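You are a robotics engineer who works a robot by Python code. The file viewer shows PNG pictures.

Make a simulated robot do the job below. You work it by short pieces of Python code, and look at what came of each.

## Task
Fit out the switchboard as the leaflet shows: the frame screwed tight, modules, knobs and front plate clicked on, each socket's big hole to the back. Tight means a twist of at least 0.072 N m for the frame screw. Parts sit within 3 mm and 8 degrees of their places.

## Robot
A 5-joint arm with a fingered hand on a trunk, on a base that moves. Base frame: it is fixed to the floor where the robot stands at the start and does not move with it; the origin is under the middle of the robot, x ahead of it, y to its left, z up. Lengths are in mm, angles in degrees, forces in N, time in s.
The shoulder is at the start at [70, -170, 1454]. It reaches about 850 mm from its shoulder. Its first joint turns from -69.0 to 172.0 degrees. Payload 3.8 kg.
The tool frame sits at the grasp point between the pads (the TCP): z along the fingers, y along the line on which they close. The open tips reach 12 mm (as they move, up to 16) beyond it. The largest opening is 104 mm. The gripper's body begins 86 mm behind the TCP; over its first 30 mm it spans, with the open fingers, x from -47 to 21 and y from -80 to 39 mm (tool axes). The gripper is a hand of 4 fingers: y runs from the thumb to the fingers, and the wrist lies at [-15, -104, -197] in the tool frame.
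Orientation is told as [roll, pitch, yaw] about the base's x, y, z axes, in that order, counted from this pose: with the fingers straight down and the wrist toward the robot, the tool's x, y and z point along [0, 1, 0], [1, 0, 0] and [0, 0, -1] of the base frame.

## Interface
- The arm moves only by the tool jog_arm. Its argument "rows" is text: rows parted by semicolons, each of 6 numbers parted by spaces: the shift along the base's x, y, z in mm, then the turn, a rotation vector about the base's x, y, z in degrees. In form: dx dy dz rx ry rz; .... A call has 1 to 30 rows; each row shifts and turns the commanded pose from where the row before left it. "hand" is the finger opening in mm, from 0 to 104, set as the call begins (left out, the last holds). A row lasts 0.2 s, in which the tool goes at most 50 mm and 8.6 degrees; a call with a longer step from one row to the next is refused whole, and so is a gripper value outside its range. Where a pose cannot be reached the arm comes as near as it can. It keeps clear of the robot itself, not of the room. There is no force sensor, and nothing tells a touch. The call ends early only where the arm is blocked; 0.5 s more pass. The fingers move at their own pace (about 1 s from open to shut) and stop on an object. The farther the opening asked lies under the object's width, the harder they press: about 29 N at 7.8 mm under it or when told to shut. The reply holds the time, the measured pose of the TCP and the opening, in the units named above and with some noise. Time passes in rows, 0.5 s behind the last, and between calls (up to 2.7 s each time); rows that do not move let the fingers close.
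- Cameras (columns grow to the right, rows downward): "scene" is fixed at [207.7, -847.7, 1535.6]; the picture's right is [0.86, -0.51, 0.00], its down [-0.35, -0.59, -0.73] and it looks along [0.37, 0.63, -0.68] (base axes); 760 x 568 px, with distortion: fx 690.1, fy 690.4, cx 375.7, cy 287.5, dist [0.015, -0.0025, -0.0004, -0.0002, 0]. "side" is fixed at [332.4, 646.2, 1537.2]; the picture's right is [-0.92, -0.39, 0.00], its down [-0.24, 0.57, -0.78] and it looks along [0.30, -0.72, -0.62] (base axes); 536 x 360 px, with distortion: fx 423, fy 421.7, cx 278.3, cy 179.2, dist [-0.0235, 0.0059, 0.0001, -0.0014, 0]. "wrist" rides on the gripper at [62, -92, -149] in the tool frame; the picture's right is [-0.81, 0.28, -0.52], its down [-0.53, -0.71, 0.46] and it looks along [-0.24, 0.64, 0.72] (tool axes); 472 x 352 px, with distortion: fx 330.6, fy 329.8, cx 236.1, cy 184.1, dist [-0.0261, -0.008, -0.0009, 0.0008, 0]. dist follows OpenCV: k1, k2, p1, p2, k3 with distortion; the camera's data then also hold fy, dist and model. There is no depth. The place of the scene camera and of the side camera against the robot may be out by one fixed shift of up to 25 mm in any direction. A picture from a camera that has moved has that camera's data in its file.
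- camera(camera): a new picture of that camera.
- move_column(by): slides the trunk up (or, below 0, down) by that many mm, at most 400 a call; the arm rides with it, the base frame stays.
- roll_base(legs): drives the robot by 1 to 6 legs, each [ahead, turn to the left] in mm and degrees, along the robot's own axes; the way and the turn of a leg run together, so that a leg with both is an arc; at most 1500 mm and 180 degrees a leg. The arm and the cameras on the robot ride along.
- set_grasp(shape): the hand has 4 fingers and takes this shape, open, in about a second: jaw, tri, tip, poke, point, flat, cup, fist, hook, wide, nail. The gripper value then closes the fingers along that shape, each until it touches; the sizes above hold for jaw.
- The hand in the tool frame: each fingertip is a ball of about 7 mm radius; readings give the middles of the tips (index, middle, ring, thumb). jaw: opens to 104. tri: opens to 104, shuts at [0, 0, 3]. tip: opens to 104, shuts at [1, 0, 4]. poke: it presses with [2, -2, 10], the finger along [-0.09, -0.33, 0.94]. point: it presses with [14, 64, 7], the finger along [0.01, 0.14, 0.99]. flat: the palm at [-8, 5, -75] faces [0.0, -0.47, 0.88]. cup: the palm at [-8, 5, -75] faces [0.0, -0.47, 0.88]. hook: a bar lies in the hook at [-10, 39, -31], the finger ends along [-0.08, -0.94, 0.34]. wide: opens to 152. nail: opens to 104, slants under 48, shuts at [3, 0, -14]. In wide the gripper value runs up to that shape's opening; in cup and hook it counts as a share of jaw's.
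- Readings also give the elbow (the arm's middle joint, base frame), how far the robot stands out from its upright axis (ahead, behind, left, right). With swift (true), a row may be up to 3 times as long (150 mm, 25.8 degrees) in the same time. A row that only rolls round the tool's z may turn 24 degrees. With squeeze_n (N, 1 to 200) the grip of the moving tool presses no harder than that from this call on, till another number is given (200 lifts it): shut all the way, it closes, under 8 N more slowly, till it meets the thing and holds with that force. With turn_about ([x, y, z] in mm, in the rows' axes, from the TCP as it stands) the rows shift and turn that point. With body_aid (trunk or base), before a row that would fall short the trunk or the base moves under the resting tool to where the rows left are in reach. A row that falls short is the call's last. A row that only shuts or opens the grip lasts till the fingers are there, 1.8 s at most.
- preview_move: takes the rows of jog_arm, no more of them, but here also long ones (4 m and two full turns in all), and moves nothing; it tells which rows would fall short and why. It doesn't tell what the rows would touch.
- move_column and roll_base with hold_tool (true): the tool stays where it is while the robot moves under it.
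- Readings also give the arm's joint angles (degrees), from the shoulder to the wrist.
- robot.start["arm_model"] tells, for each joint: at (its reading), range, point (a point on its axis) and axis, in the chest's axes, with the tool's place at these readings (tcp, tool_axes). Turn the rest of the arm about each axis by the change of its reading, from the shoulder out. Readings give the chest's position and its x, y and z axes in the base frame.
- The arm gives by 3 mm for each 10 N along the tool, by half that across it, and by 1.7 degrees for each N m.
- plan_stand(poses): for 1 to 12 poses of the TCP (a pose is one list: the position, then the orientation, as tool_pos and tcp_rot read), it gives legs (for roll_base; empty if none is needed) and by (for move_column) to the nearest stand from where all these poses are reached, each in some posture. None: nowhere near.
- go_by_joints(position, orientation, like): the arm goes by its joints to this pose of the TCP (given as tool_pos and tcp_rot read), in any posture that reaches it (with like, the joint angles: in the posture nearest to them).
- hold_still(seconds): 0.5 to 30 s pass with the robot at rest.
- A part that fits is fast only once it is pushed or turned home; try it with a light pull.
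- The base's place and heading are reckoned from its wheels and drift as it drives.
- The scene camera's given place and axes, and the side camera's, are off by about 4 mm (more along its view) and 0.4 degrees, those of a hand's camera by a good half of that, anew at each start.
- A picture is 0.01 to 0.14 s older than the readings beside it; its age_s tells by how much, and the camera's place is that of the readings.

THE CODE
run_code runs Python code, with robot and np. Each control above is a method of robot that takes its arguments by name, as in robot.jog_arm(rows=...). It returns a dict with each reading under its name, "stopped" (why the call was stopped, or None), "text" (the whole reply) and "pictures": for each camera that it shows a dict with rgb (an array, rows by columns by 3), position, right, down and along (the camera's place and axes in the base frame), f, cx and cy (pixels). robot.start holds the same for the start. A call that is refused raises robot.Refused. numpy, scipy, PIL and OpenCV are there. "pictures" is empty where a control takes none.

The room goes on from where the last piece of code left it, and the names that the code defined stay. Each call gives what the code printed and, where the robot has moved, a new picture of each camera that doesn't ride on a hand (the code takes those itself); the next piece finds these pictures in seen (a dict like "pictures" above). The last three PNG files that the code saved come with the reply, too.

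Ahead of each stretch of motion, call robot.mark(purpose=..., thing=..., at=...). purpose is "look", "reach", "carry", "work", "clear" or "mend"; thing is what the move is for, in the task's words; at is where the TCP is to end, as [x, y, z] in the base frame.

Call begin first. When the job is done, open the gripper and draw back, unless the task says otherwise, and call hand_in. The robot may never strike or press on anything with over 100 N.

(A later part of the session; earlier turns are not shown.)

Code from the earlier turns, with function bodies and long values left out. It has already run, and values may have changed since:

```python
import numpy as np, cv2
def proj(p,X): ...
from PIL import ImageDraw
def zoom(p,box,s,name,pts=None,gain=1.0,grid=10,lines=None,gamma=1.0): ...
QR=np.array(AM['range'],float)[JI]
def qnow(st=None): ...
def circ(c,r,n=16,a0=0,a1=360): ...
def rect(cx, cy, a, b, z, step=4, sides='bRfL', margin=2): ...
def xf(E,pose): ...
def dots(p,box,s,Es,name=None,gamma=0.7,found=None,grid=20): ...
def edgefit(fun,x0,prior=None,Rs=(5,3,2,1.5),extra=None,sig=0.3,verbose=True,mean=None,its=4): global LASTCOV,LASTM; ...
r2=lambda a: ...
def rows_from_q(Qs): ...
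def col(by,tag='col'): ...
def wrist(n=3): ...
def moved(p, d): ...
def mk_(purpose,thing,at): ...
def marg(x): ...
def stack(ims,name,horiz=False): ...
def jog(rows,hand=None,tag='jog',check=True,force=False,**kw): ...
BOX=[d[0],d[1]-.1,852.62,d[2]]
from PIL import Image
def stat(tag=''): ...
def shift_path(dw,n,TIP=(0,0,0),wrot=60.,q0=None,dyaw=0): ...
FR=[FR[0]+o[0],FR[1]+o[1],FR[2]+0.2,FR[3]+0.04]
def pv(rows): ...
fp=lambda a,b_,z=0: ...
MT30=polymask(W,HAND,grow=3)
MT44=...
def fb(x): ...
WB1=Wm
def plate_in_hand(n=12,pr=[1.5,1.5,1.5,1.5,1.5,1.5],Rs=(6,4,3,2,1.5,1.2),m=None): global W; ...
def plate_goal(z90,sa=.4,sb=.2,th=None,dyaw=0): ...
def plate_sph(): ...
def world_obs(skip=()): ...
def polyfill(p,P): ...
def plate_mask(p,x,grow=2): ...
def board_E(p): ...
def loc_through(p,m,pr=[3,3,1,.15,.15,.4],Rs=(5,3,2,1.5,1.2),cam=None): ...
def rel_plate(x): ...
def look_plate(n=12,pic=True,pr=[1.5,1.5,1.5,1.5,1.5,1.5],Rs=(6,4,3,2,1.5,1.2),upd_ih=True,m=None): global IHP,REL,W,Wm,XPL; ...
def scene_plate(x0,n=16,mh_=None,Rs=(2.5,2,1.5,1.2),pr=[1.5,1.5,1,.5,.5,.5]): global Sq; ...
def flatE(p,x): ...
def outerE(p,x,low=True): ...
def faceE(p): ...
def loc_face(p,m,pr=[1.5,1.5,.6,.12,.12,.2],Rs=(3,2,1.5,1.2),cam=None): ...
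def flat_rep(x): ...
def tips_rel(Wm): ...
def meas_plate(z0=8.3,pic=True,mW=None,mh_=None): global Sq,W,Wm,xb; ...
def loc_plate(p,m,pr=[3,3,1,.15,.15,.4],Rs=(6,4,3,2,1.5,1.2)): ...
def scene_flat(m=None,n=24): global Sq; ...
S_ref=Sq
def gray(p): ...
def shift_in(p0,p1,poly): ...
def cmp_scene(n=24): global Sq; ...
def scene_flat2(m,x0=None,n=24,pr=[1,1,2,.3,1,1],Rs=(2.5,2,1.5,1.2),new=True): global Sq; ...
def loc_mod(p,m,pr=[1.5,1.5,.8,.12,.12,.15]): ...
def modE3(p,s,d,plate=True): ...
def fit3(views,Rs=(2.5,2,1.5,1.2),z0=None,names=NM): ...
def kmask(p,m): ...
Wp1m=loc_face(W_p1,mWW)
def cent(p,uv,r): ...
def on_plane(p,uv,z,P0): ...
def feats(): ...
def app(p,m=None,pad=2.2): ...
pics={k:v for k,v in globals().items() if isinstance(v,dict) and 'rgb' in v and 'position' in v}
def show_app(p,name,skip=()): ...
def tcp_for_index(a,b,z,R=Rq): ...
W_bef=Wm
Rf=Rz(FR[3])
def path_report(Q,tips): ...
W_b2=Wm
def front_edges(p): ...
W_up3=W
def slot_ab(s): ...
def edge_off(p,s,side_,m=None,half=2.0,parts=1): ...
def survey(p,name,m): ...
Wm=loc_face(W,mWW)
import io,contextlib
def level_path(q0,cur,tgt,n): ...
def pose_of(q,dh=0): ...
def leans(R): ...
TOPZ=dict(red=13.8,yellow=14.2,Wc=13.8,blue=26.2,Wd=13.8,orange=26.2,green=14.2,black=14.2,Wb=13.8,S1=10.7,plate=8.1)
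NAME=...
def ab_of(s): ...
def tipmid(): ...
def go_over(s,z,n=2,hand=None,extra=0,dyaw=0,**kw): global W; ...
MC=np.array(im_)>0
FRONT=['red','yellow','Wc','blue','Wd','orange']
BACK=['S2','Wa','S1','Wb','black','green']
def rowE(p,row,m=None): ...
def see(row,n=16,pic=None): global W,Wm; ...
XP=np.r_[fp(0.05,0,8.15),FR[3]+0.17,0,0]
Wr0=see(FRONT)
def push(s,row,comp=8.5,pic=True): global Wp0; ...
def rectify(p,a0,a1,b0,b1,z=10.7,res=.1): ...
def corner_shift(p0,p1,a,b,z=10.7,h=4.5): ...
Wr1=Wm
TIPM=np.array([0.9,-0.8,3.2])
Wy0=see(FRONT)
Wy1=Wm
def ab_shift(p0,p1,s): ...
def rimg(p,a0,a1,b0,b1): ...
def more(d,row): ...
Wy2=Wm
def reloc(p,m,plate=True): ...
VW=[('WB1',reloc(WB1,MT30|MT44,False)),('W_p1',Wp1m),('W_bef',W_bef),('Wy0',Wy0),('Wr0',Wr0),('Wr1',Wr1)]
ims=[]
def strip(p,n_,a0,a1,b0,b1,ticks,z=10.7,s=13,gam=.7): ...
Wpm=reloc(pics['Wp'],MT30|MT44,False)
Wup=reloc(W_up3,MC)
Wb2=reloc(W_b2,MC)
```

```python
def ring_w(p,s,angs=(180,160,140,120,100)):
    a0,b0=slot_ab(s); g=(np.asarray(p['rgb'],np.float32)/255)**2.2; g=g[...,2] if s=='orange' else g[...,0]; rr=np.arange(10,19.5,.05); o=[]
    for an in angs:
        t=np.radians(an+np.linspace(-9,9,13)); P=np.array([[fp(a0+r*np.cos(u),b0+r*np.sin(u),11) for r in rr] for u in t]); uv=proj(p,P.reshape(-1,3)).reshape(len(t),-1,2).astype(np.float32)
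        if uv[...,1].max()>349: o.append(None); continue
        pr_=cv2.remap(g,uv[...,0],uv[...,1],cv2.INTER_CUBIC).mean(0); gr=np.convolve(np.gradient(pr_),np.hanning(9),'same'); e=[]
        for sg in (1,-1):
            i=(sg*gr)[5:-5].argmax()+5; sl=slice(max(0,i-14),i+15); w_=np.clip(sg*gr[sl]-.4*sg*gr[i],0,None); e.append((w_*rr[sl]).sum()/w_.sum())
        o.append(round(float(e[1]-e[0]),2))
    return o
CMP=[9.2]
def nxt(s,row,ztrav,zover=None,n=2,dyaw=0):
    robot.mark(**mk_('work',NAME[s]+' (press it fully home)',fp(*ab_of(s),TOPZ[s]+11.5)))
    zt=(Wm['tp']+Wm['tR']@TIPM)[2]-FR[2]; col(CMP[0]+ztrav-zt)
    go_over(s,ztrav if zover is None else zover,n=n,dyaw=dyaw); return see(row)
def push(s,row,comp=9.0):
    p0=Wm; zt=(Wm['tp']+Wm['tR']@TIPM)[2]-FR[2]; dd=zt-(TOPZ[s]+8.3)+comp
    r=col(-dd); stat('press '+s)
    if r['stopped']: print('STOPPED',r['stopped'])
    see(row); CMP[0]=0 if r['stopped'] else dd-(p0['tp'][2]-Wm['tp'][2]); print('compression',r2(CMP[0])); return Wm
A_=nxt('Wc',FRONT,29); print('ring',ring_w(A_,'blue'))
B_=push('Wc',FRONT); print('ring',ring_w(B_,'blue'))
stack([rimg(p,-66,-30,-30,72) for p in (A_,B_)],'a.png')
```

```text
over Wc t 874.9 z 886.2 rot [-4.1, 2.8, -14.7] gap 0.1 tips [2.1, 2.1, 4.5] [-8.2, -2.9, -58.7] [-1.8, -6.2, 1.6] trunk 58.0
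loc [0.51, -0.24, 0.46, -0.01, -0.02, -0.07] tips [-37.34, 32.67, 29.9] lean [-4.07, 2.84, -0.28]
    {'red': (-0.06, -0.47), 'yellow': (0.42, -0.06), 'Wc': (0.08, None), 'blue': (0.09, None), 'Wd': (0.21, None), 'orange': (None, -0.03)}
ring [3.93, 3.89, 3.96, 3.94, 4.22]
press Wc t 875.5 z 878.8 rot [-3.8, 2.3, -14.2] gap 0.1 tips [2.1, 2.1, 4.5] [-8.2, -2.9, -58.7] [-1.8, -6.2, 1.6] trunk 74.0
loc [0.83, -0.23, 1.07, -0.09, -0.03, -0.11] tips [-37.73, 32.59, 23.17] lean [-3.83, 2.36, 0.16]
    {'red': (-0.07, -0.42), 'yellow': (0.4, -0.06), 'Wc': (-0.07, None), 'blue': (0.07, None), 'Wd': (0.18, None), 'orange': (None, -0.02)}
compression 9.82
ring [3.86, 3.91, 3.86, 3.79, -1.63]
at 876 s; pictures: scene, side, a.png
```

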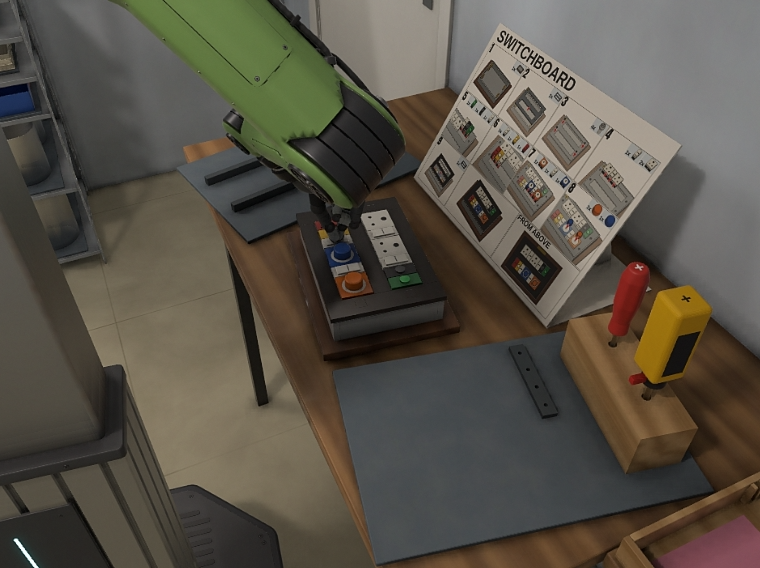

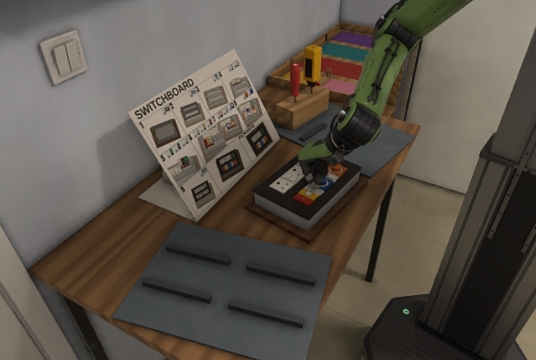

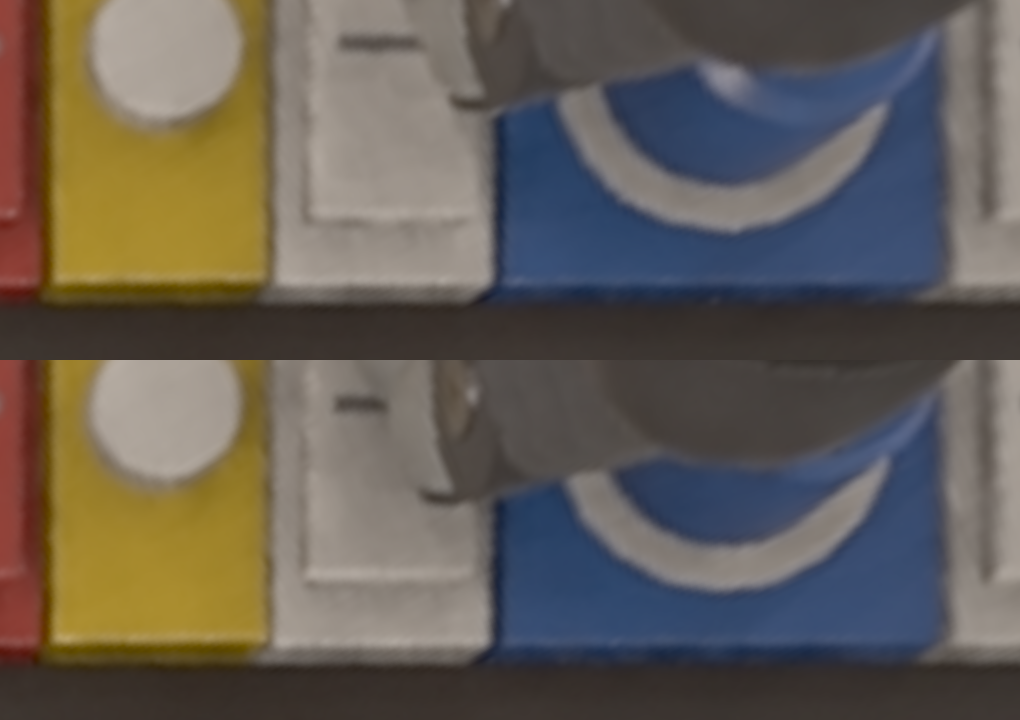

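```python
A_=nxt('blue',FRONT,40.5); print('ring',ring_w(A_,'blue'),ring_w(A_,'orange'))
zoom(A_,(150,200,330,352),6,'b.png',gamma=.6,grid=20,pts=proj(A_,np.array([fp(-36,0,26.2),fp(-36,0,34.5)])))
```

```text
over blue t 877.4 z 897.9 rot [-4.0, 3.0, -14.1] gap 0.1 tips [2.1, 2.1, 4.5] [-8.2, -2.9, -58.7] [-1.8, -6.2, 1.6] trunk 47.0
loc [0.2, -0.1, -0.23, -0.08, 0.03, -0.15] tips [-36.35, -0.83, 41.7] lean [-4.07, 3.03, 0.16]
    {'red': (-0.0, -0.41), 'yellow': (0.44, -0.06), 'Wc': (-0.01, -0.46), 'blue': (0.07, None), 'Wd': (0.17, None), 'orange': (0.35, None)}
ring [3.89, 3.87, 3.91, 3.79, 3.84] [3.7, 3.85, 3.84, 3.67, 3.73]
at 877 s; pictures: scene, side, b.png
```

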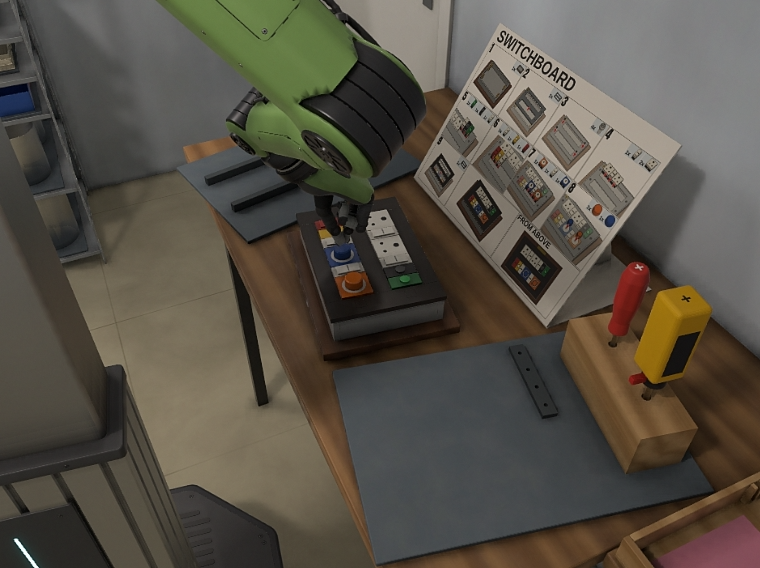

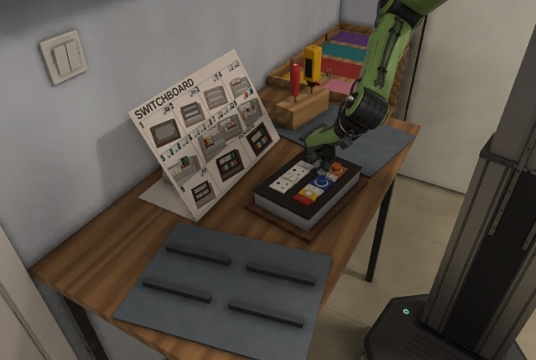

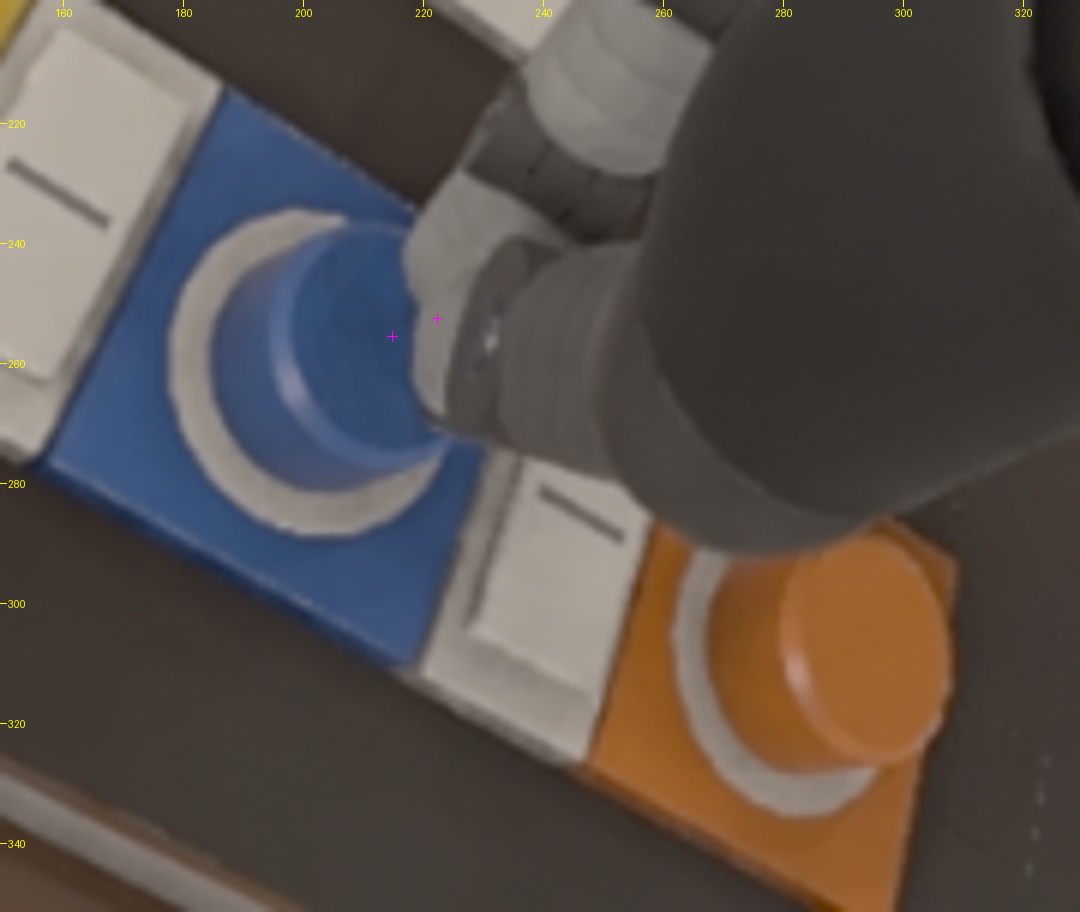

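```python
B_=push('blue',FRONT,8.7); print('ring',ring_w(B_,'blue'),ring_w(B_,'orange'))
stack([rimg(p,-66,-20,-70,48) for p in (A_,B_)],'a.png')
```

```text
press blue t 878.2 z 891.0 rot [-3.9, 2.3, -14.2] gap 0.1 tips [2.0, 2.9, 4.3] [-8.2, -2.9, -58.7] [-3.0, -5.1, 2.0] trunk 62.0
loc [-0.29, -0.11, 0.11, -0.05, 0.05, -0.08] tips [-35.81, -1.21, 34.61] lean [-3.96, 2.39, 0.14]
    {'red': (-0.01, -0.34), 'yellow': (0.46, -0.06), 'Wc': (0.02, -0.43), 'blue': (0.0, None), 'Wd': (0.2, None), 'orange': (0.37, None)}
compression 8.66
ring [3.88, 3.92, 3.91, 3.75, 3.81] [3.72, 3.85, 3.81, 3.94, 3.95]
at 878 s; pictures: scene, side, a.png
```

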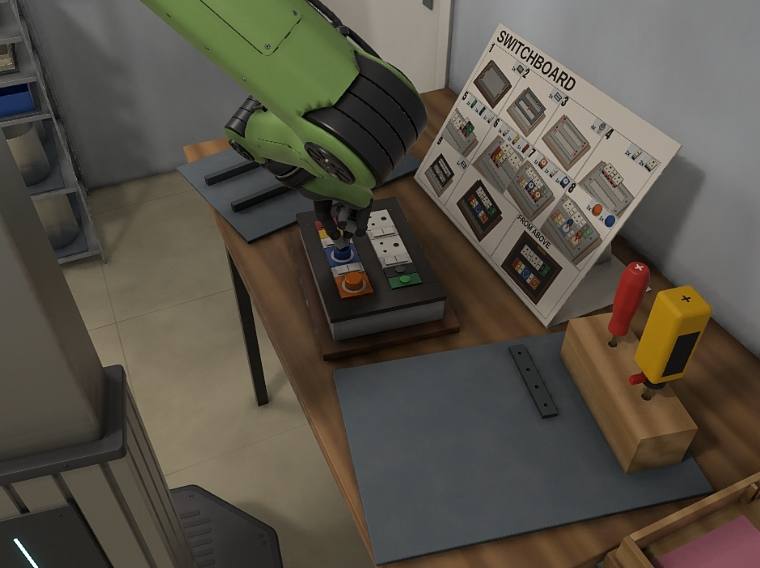

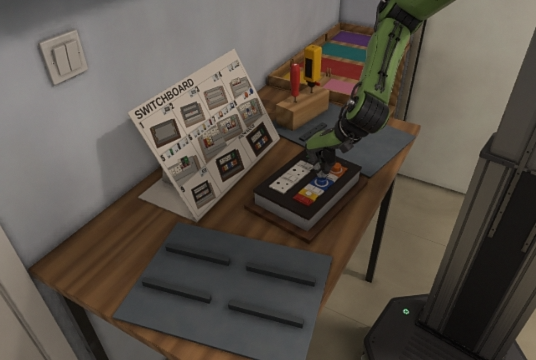

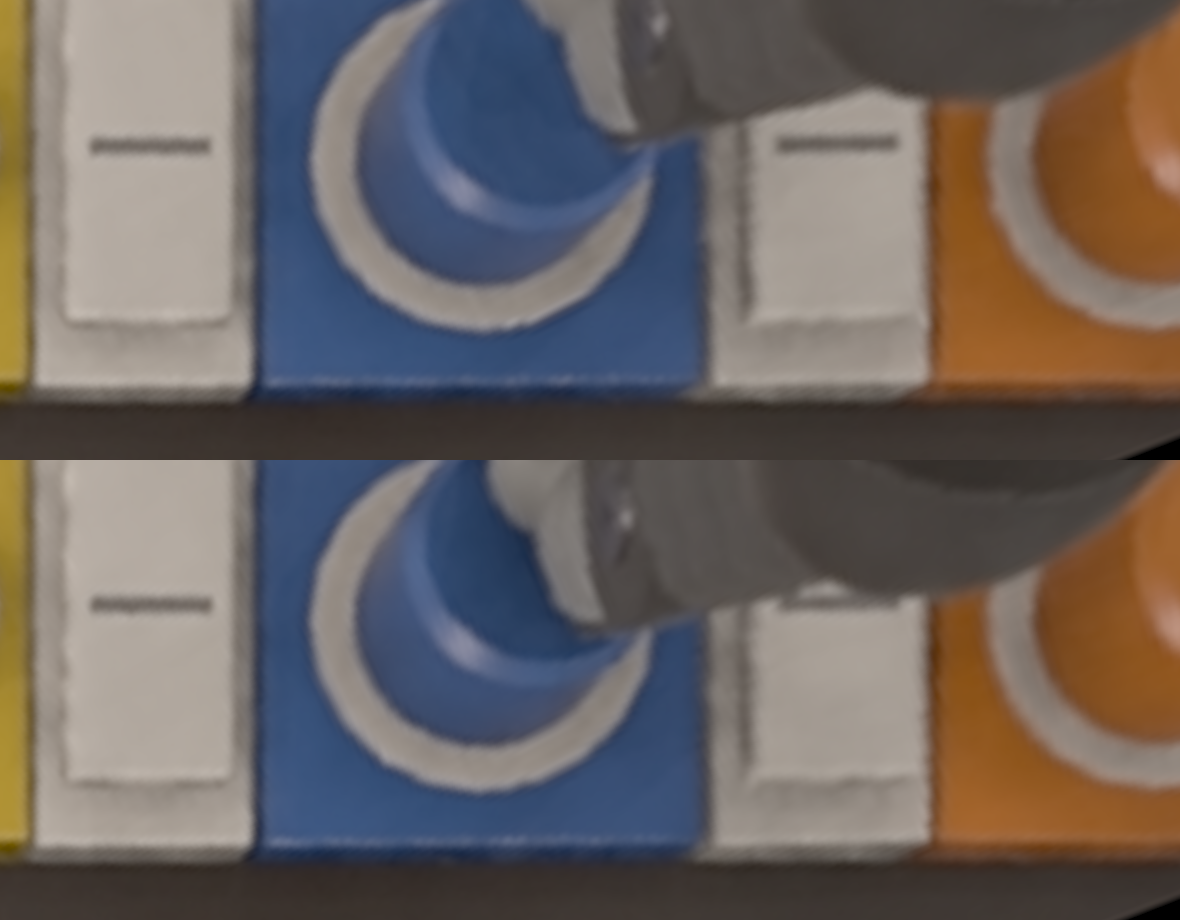

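```python
A1=nxt('Wd',FRONT,40.5,39); B1=push('Wd',FRONT,8.3)
A2=nxt('orange',FRONT,40.5); print('ring',ring_w(A2,'orange'))
stack([rimg(p,-66,-20,-96,24) for p in (A1,B1,A2)],'a.png')
print(qnow(),QR)
```

```text
over Wd t 880.1 z 894.6 rot [-4.2, 3.6, -14.6] gap 0.1 tips [2.0, 2.9, 4.3] [-8.2, -2.9, -58.7] [-3.0, -5.1, 2.0] trunk 48.0
loc [0.2, -0.12, 0.99, -0.04, 0.08, -0.13] tips [-35.86, -33.98, 38.84] lean [-4.28, 3.77, -0.26]
    {'red': (0.1, -0.33), 'yellow': (0.52, 0.03), 'Wc': (0.06, -0.4), 'blue': (0.08, 0.04), 'Wd': (0.17, None), 'orange': (0.27, None)}
press Wd t 880.8 z 878.8 rot [-4.0, 3.0, -14.8] gap 0.1 tips [2.0, 2.9, 4.3] [-8.2, -2.9, -58.7] [-3.0, -5.1, 2.0] trunk 73.0
loc [0.75, 0.18, 1.01, -0.07, 0.1, -0.11] tips [-36.29, -34.47, 23.46] lean [-4.11, 3.11, -0.39]
    {'red': (0.15, -0.34), 'yellow': (0.6, 0.09), 'Wc': (0.12, -0.36), 'blue': (0.13, -0.15), 'Wd': (0.02, None), 'orange': (0.32, None)}
compression 9.5
over orange t 882.6 z 899.3 rot [-4.7, 4.7, -14.8] gap 0.1 tips [2.2, 1.6, 4.3] [-8.2, -2.9, -58.7] [-3.0, -5.1, 2.0] trunk 46.0
loc [0.73, -0.32, -0.49, 0.01, 0.03, -0.06] tips [-36.32, -68.76, 41.72] lean [-4.69, 4.82, -0.33]
    {'red': (None, -0.35), 'yellow': (None, 0.03), 'Wc': (0.1, -0.39), 'blue': (0.14, -0.14), 'Wd': (0.11, -0.29), 'orange': (0.31, None)}
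ring [3.74, 3.78, 3.78, 3.83, 3.81]
[-55.9  45.3 117.3 -76.  123.5] [[ -66.  170.]
 [ -23.  147.]
 [   2.  144.]
 [-115.  115.]
 [-172.  172.]]
at 883 s; pictures: scene, side, a.png
```

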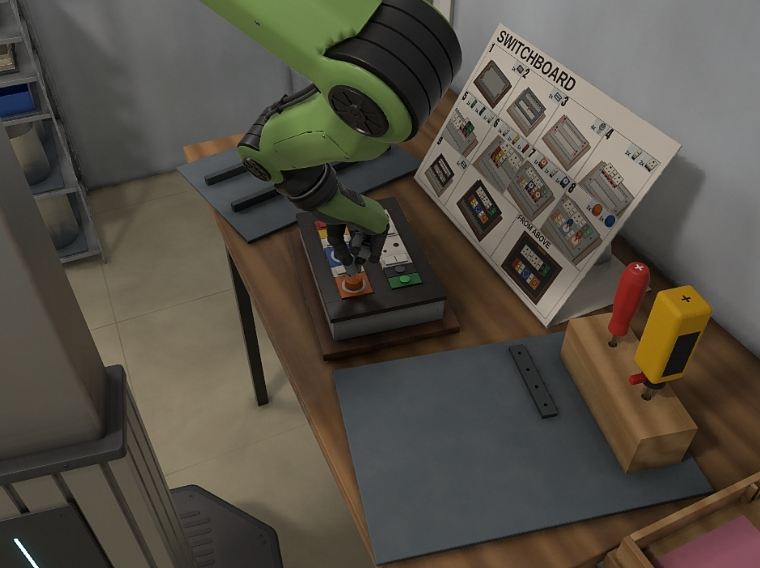

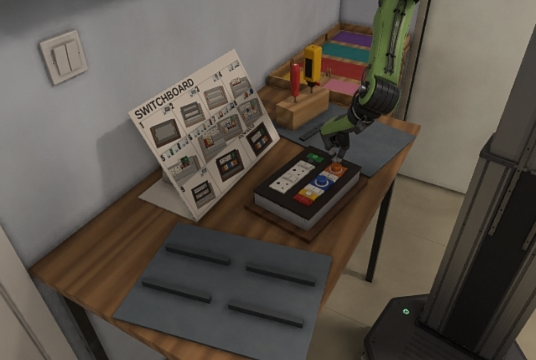

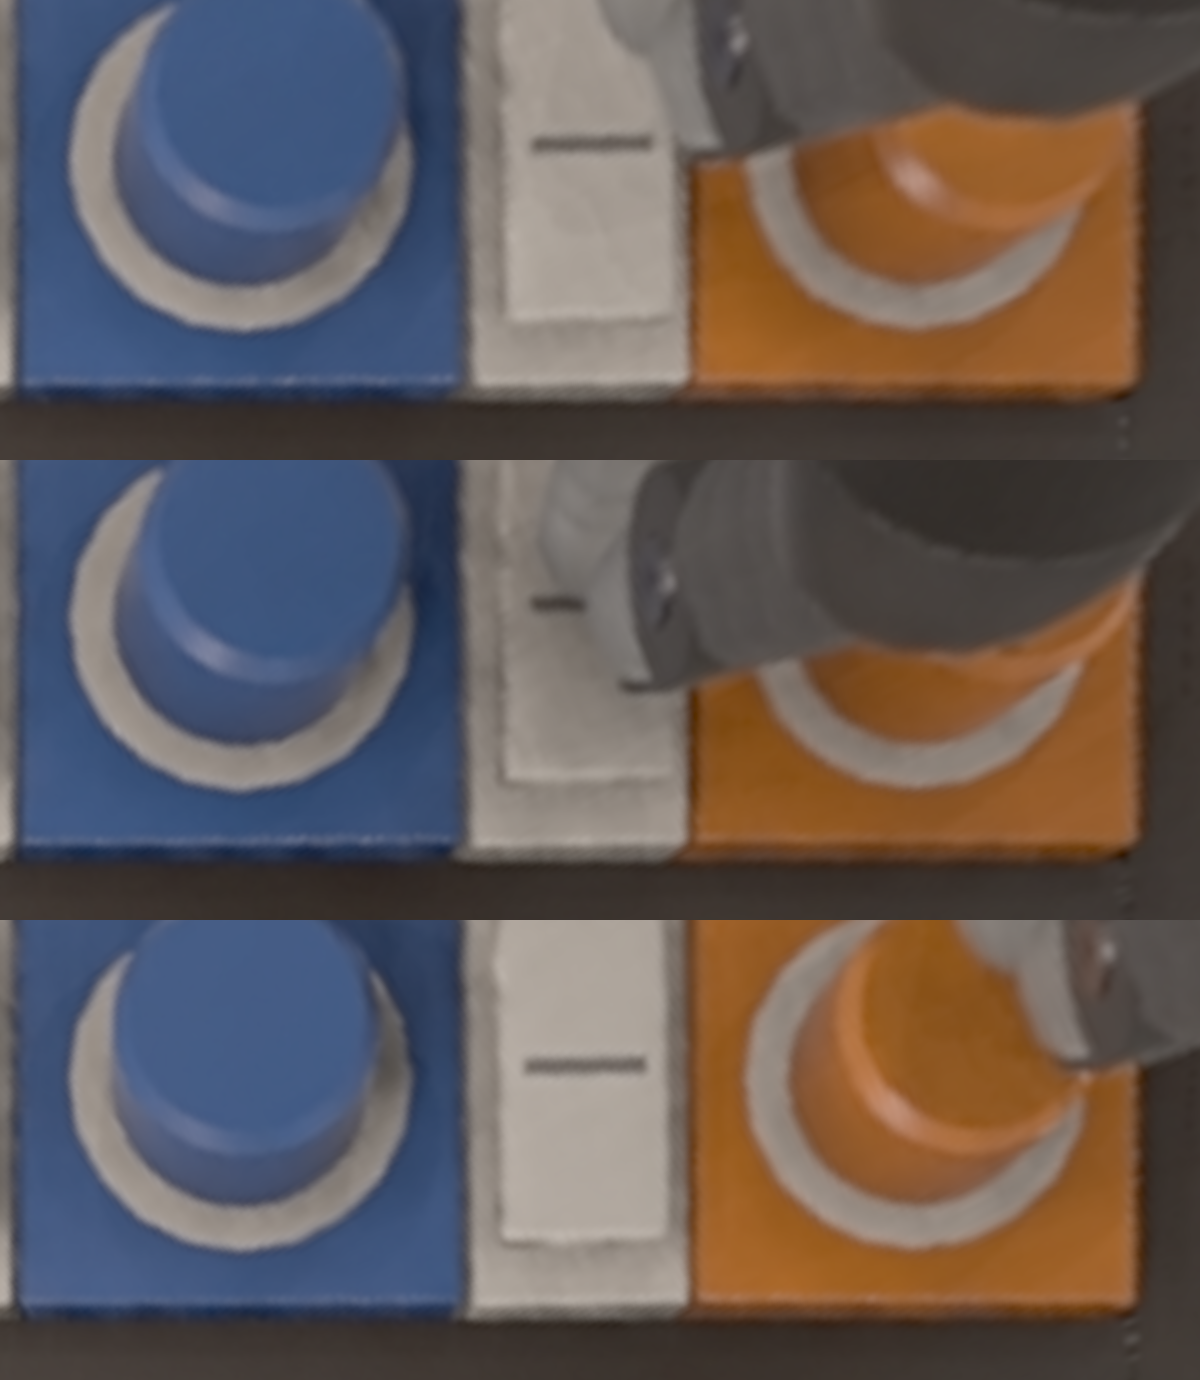

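```python
B2=push('orange',FRONT,8.7); print('ring',ring_w(B2,'orange'))
stack([rimg(p,-66,-20,-96,24) for p in (A2,B2)],'a.png')
W=wrist(3)
for zt in (30,41):
  for dy in (0,-6,6):
    dh=CMP[0]+40.5-(W['tp']+W['tR']@TIPM)[2]+FR[2]-CMP[0]
    q=qnow(); tp,tR=pose_of(q,dh); cur=tp+tR@TIPM
    with contextlib.redirect_stdout(io.StringIO()): Q=shift_path(fp(*slot_ab('green'),zt)-cur,3,TIP=TIPM,dyaw=dy)
    print(zt,dy,r2(Q[-1]),r2(leans(pose_of(Q[-1],dh)[1])),r2(marg(Q[-1])))
```

```text
press orange t 883.4 z 890.1 rot [-4.7, 3.8, -14.8] gap 0.1 tips [2.2, 1.6, 4.3] [-8.2, -2.9, -58.7] [-4.9, -5.0, 1.5] trunk 62.0
loc [0.76, -0.38, 0.94, 0.06, 0.09, -0.11] tips [-36.1, -69.19, 34.89] lean [-4.6, 4.02, -0.37]
    {'red': (None, -0.28), 'yellow': (None, 0.03), 'Wc': (0.11, -0.4), 'blue': (0.17, -0.16), 'Wd': (0.16, -0.22), 'orange': (0.29, None)}
compression 8.56
ring [3.75, 3.8, 3.85, 3.68, 3.68]
30 0 [-61.93, 55.53, 108.44, -63.61, 134.22] [-2.45, 1.17, 1.12] 4.07
30 -6 [-60.06, 53.51, 108.64, -67.38, 136.68] [-1.16, -0.4, -4.06] 5.94
30 6 [-63.59, 57.47, 108.14, -60.08, 131.53] [-3.91, 2.6, 6.29] 2.41
41 0 [-65.06, 58.95, 110.67, -63.81, 138.56] [-1.95, 1.08, 1.42] 0.94
41 -6 [-63.05, 56.63, 110.91, -67.52, 140.68] [-0.5, -0.53, -3.66] 2.95
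41 6 [-66.0, 61.15, 110.36, -60.49, 136.17] [-2.79, 2.45, 6.48] 0.0
at 883 s; pictures: scene, side, a.png
```

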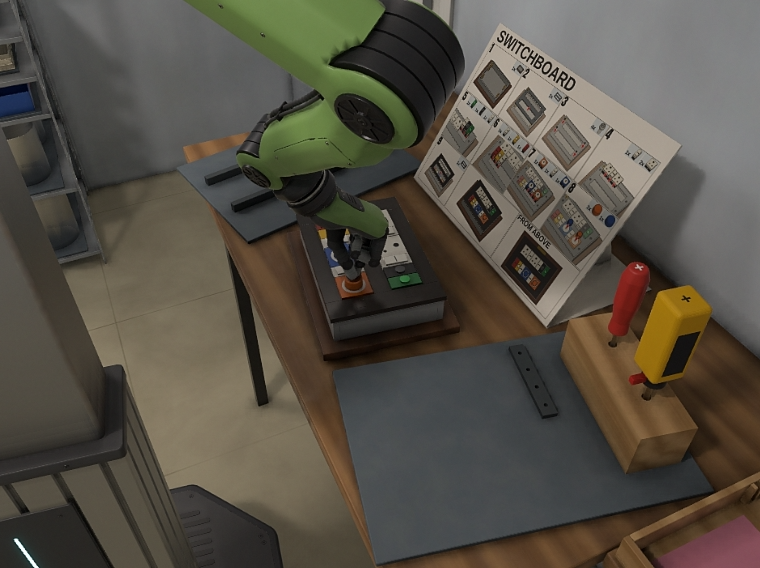

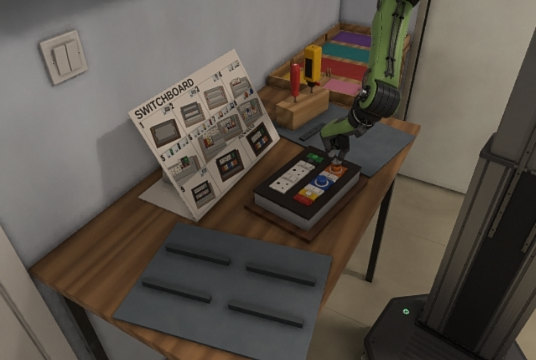

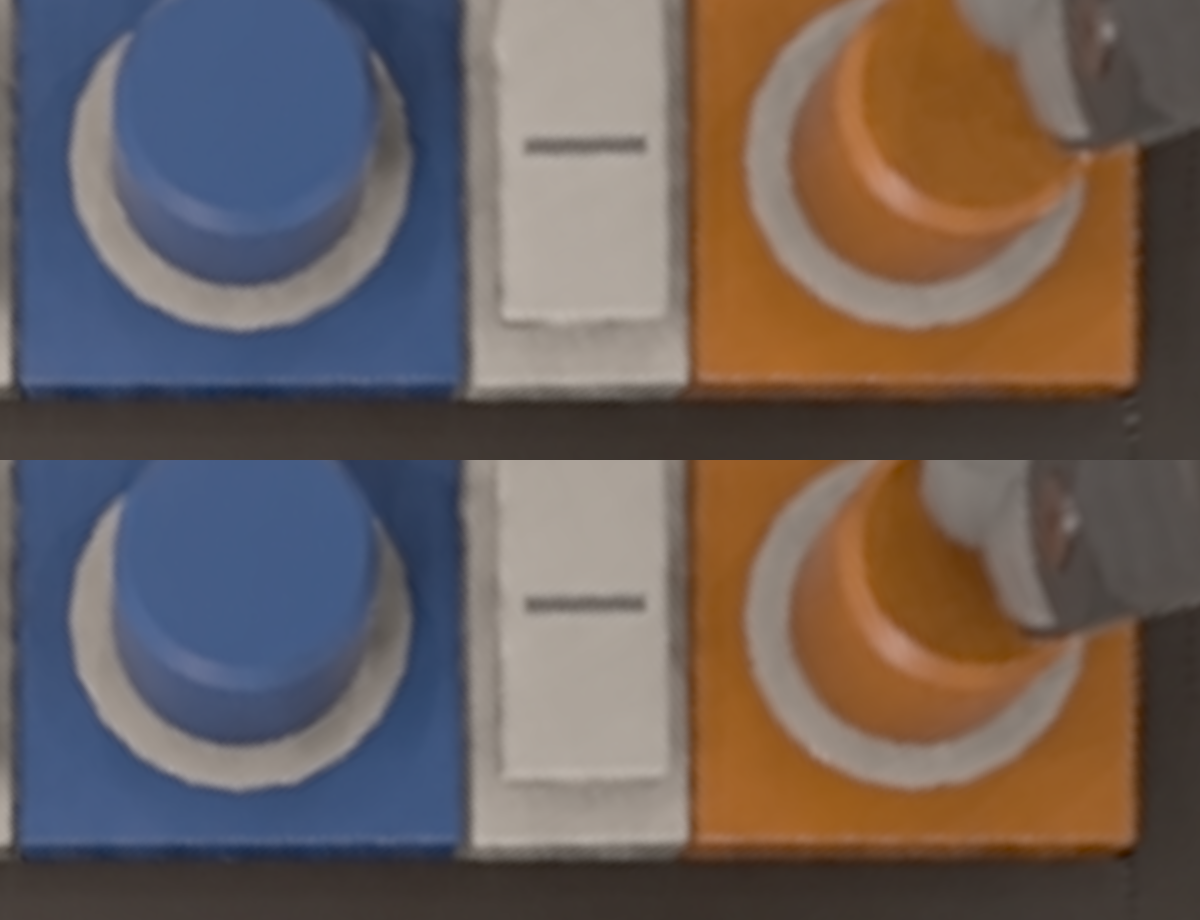

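```python
def circ_fit(p,s,r,z,m=None,pol=0,Rs=(2.5,2,1.5,1.2),arc=(0,360)):
    a0,b0=slot_ab(s); f=lambda d:[(p,xf(circ((a0+d[0],b0+d[1],z),r+d[2],36,*arc) if arc!=(0,360) else circ((a0+d[0],b0+d[1],z),r+d[2],36),FR),pol,m)]
    d=edgefit(f,np.zeros(3),[2,2,.3],Rs=Rs,verbose=False); cam=Rf.T@(np.array(p['position'])-FR[:3]); sl=(np.array([a0,b0])-cam[:2])/(cam[2]-z); return d,sl,f(d)[0][1]
ims=[]; RES={}
for n_,p in (('scene',S_ref),('W_b2',Wb2),('W_up3',Wup)):
    Es=[]
    for s in ('black','green'):
        d,sl,E=circ_fit(p,s,7.5,13.7,pol=1); RES[n_,s]=(d,sl); Es.append(E); print(n_,s,r2(d),'slopes',r2(sl))
    c=proj(p,np.array([fp(36,-67,13)]))[0]; ims.append(dots(p,(c[0]-26,c[1]-26,c[0]+26,c[1]+26),12,Es,None,gamma=.6))
for s in ('black','green'):
    A=[];y=[]
    for n_ in ('scene','W_b2','W_up3'):
        d,sl=RES[n_,s]; A+=[[1,0,sl[0]],[0,1,sl[1]]]; y+=list(d[:2])
    print(s,'da,db,dz',r2(np.linalg.lstsq(np.array(A),np.array(y),rcond=None)[0]))
stack(ims,'a.png',True)
stack([strip(p,n_,-62,62,-100,-14,(-22.5,-45,-67.5,-90),s=8,gam=.6) for n_,p in (('scene',S_ref),('W_b2',Wb2))],'b.png',True)
```

```text
scene black [-0.3, -0.3, -0.71] slopes [0.35, 1.08]
scene green [-0.25, 0.26, -0.37] slopes [0.35, 1.04]
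W_b2 black [-0.04, 0.09, -0.2] slopes [0.68, -0.97]
W_b2 green [-0.11, -0.0, -0.16] slopes [0.68, -1.12]
W_up3 black [-0.36, 0.3, -0.22] slopes [0.69, -1.21]
W_up3 green [-0.63, 0.24, 0.02] slopes [0.69, -1.35]
black da,db,dz [-0.11, -0.05, -0.22]
green da,db,dz [-0.35, 0.19, 0.04]
at 883 s; pictures: a.png, b.png
```

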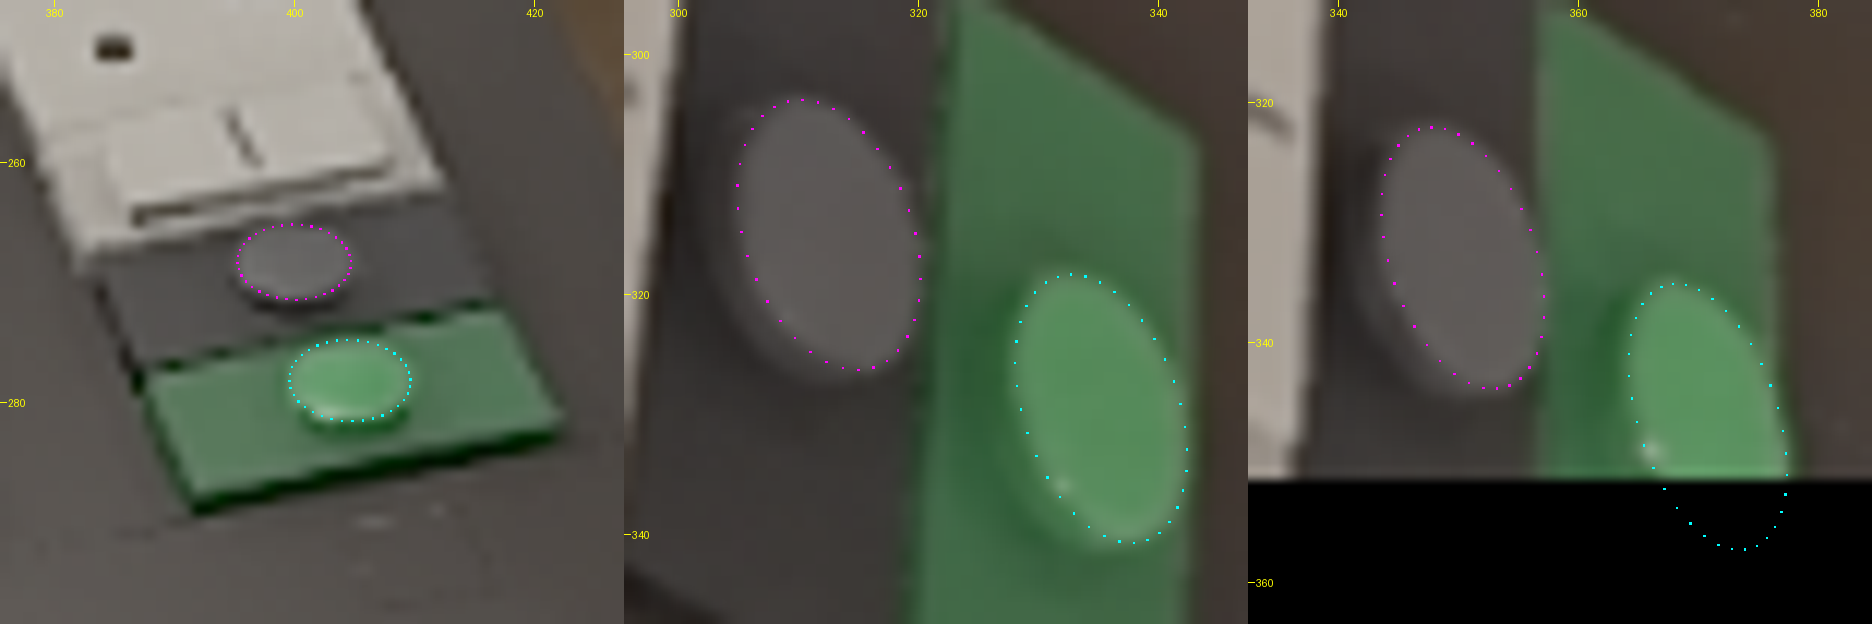

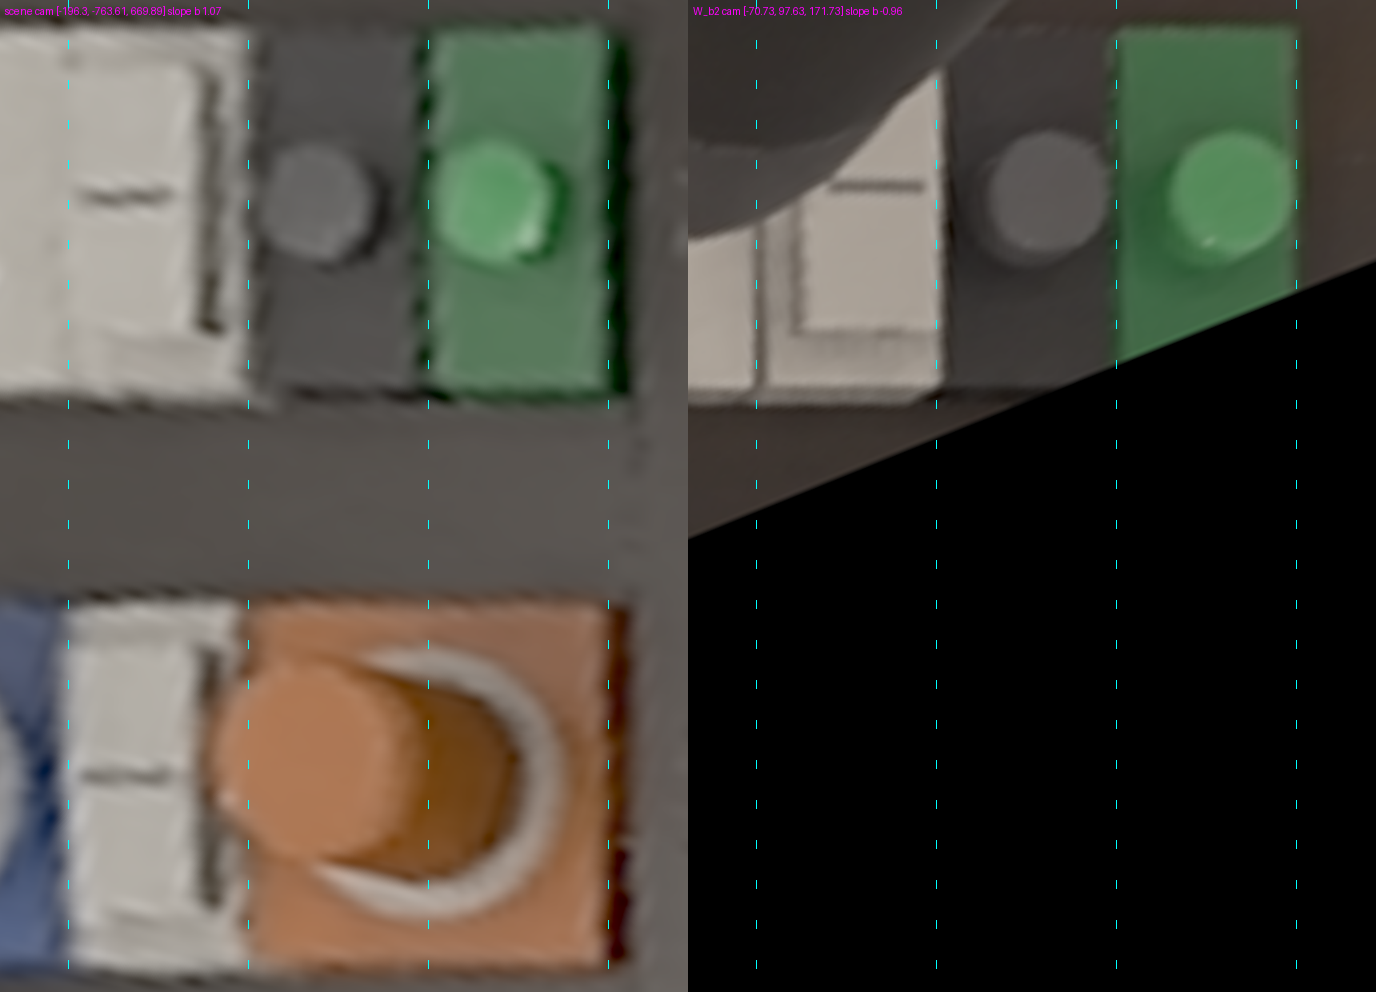

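```python
robot.mark(**mk_('work','white switch (press it fully home)',fp(*slot_ab('Wb'),25.3)))
zt=(Wm['tp']+Wm['tR']@TIPM)[2]-FR[2]; col(CMP[0]+40.5-zt)
W=wrist(3); TIPM=np.array([0.7,-1.6,3.3]); cur=W['tp']+W['tR']@TIPM
with contextlib.redirect_stdout(io.StringIO()): Q=shift_path(fp(*slot_ab('Wb'),30)-cur,5,TIP=TIPM)
rows=list(rows_from_q(Q)); print(pv(np.array(rows)))
jog(rows[:2],hand=9); jog(rows[2:]+[np.zeros(6)]*2,hand=0,squeeze_n=14); stat('over Wb')
A3=see(BACK)
zoom(A3,(150,200,330,352),6,'b.png',gamma=.6,grid=20,pts=proj(A3,np.array([fp(36,-33.75,13.8)])))
```

```text
every row is in reach
over Wb t 886.6 z 886.6 rot [-2.1, -0.6, -13.3] gap 0.0 tips [2.2, 1.5, 3.8] [-7.0, -2.7, -54.9] [-0.4, -5.9, 3.7] trunk 47.0
loc [0.13, -0.2, -0.21, -0.03, 0.14, -0.06] tips [36.39, -33.48, 28.58] lean [-2.17, -0.48, 1.0]
    {'S2': (0.43, -0.24), 'Wa': (0.26, -0.27), 'S1': (0.22, -0.39), 'Wb': (0.43, None), 'black': (0.27, None), 'green': (0.38, None)}
at 889 s; pictures: scene, side, b.png
```

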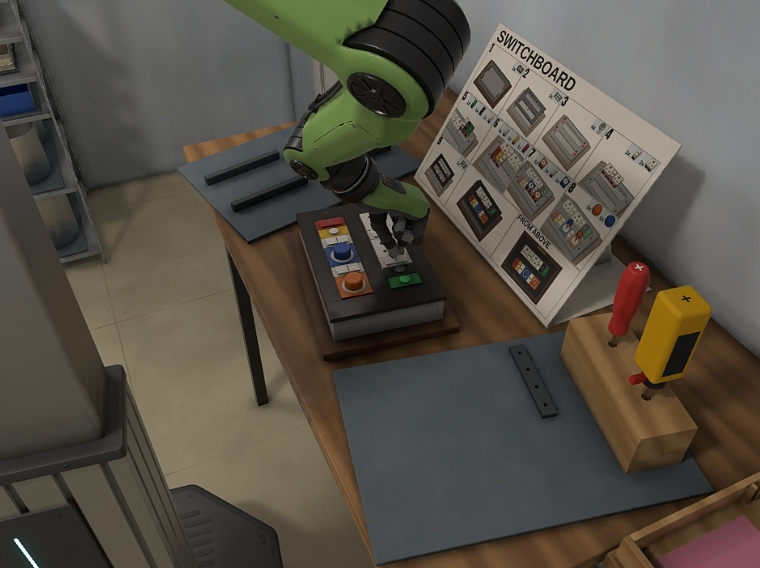

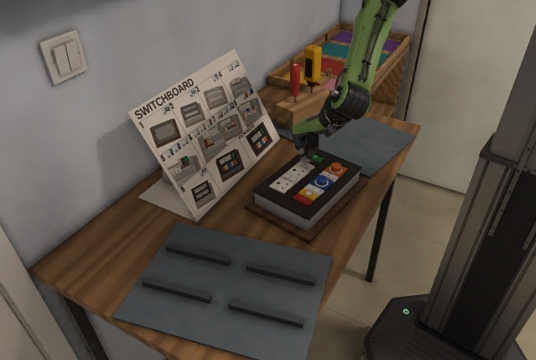

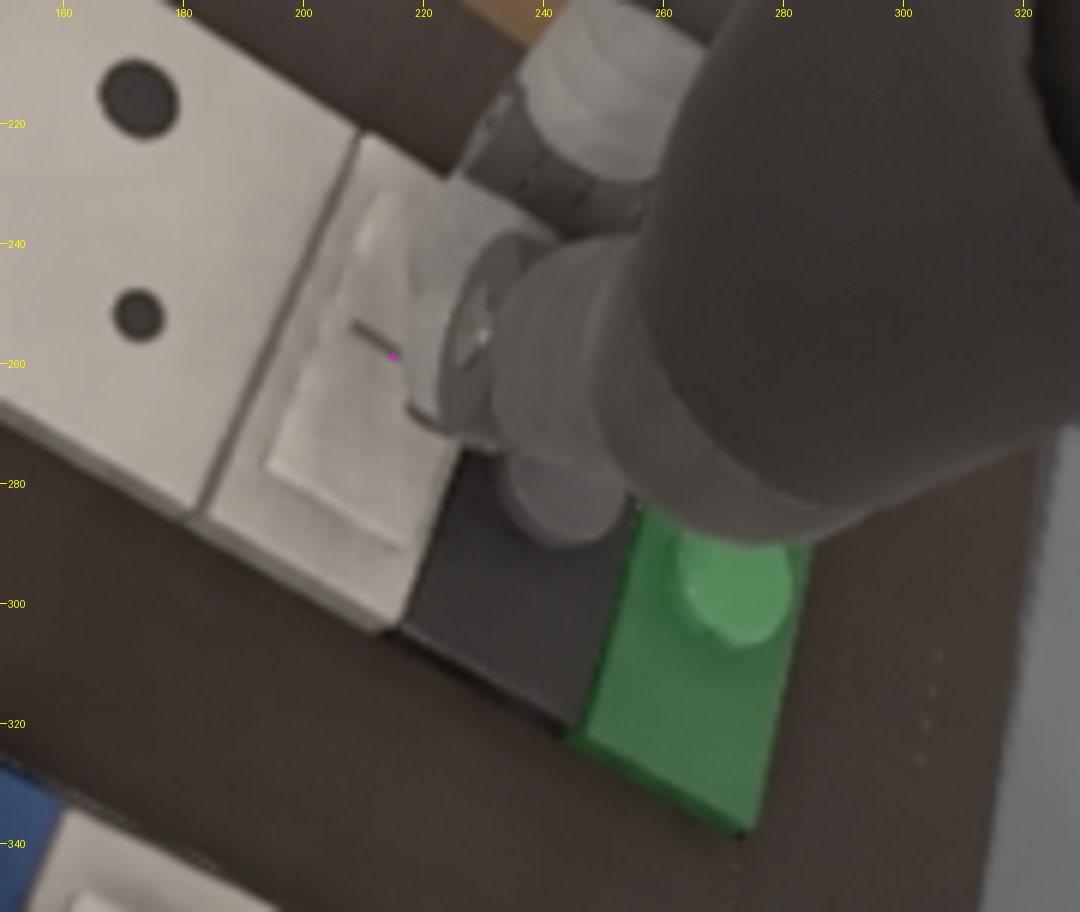

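```python
B3=push('Wb',BACK,8.5)
stack([strip(p,n_,8,44,-96,12,(-22.5,-45,-67.5,-90),s=14,gam=.6) for n_,p in (('before',A3),('pressed',B3))],'a.png')
```

```text
press Wb t 892.0 z 879.4 rot [-2.0, -1.1, -13.2] gap 0.0 tips [2.1, 3.7, 3.0] [-7.7, -2.0, -58.5] [-1.4, -4.1, 2.2] trunk 62.0
loc [0.86, -0.47, -0.12, -0.08, 0.12, -0.15] tips [36.12, -32.79, 23.06] lean [-2.11, -0.93, 0.95]
    {'S2': (0.4, -0.21), 'Wa': (0.25, -0.26), 'S1': (0.2, -0.37), 'Wb': (0.1, None), 'black': (0.28, None), 'green': (0.32, None)}
compression 8.74
at 892 s; pictures: scene, side, a.png
```

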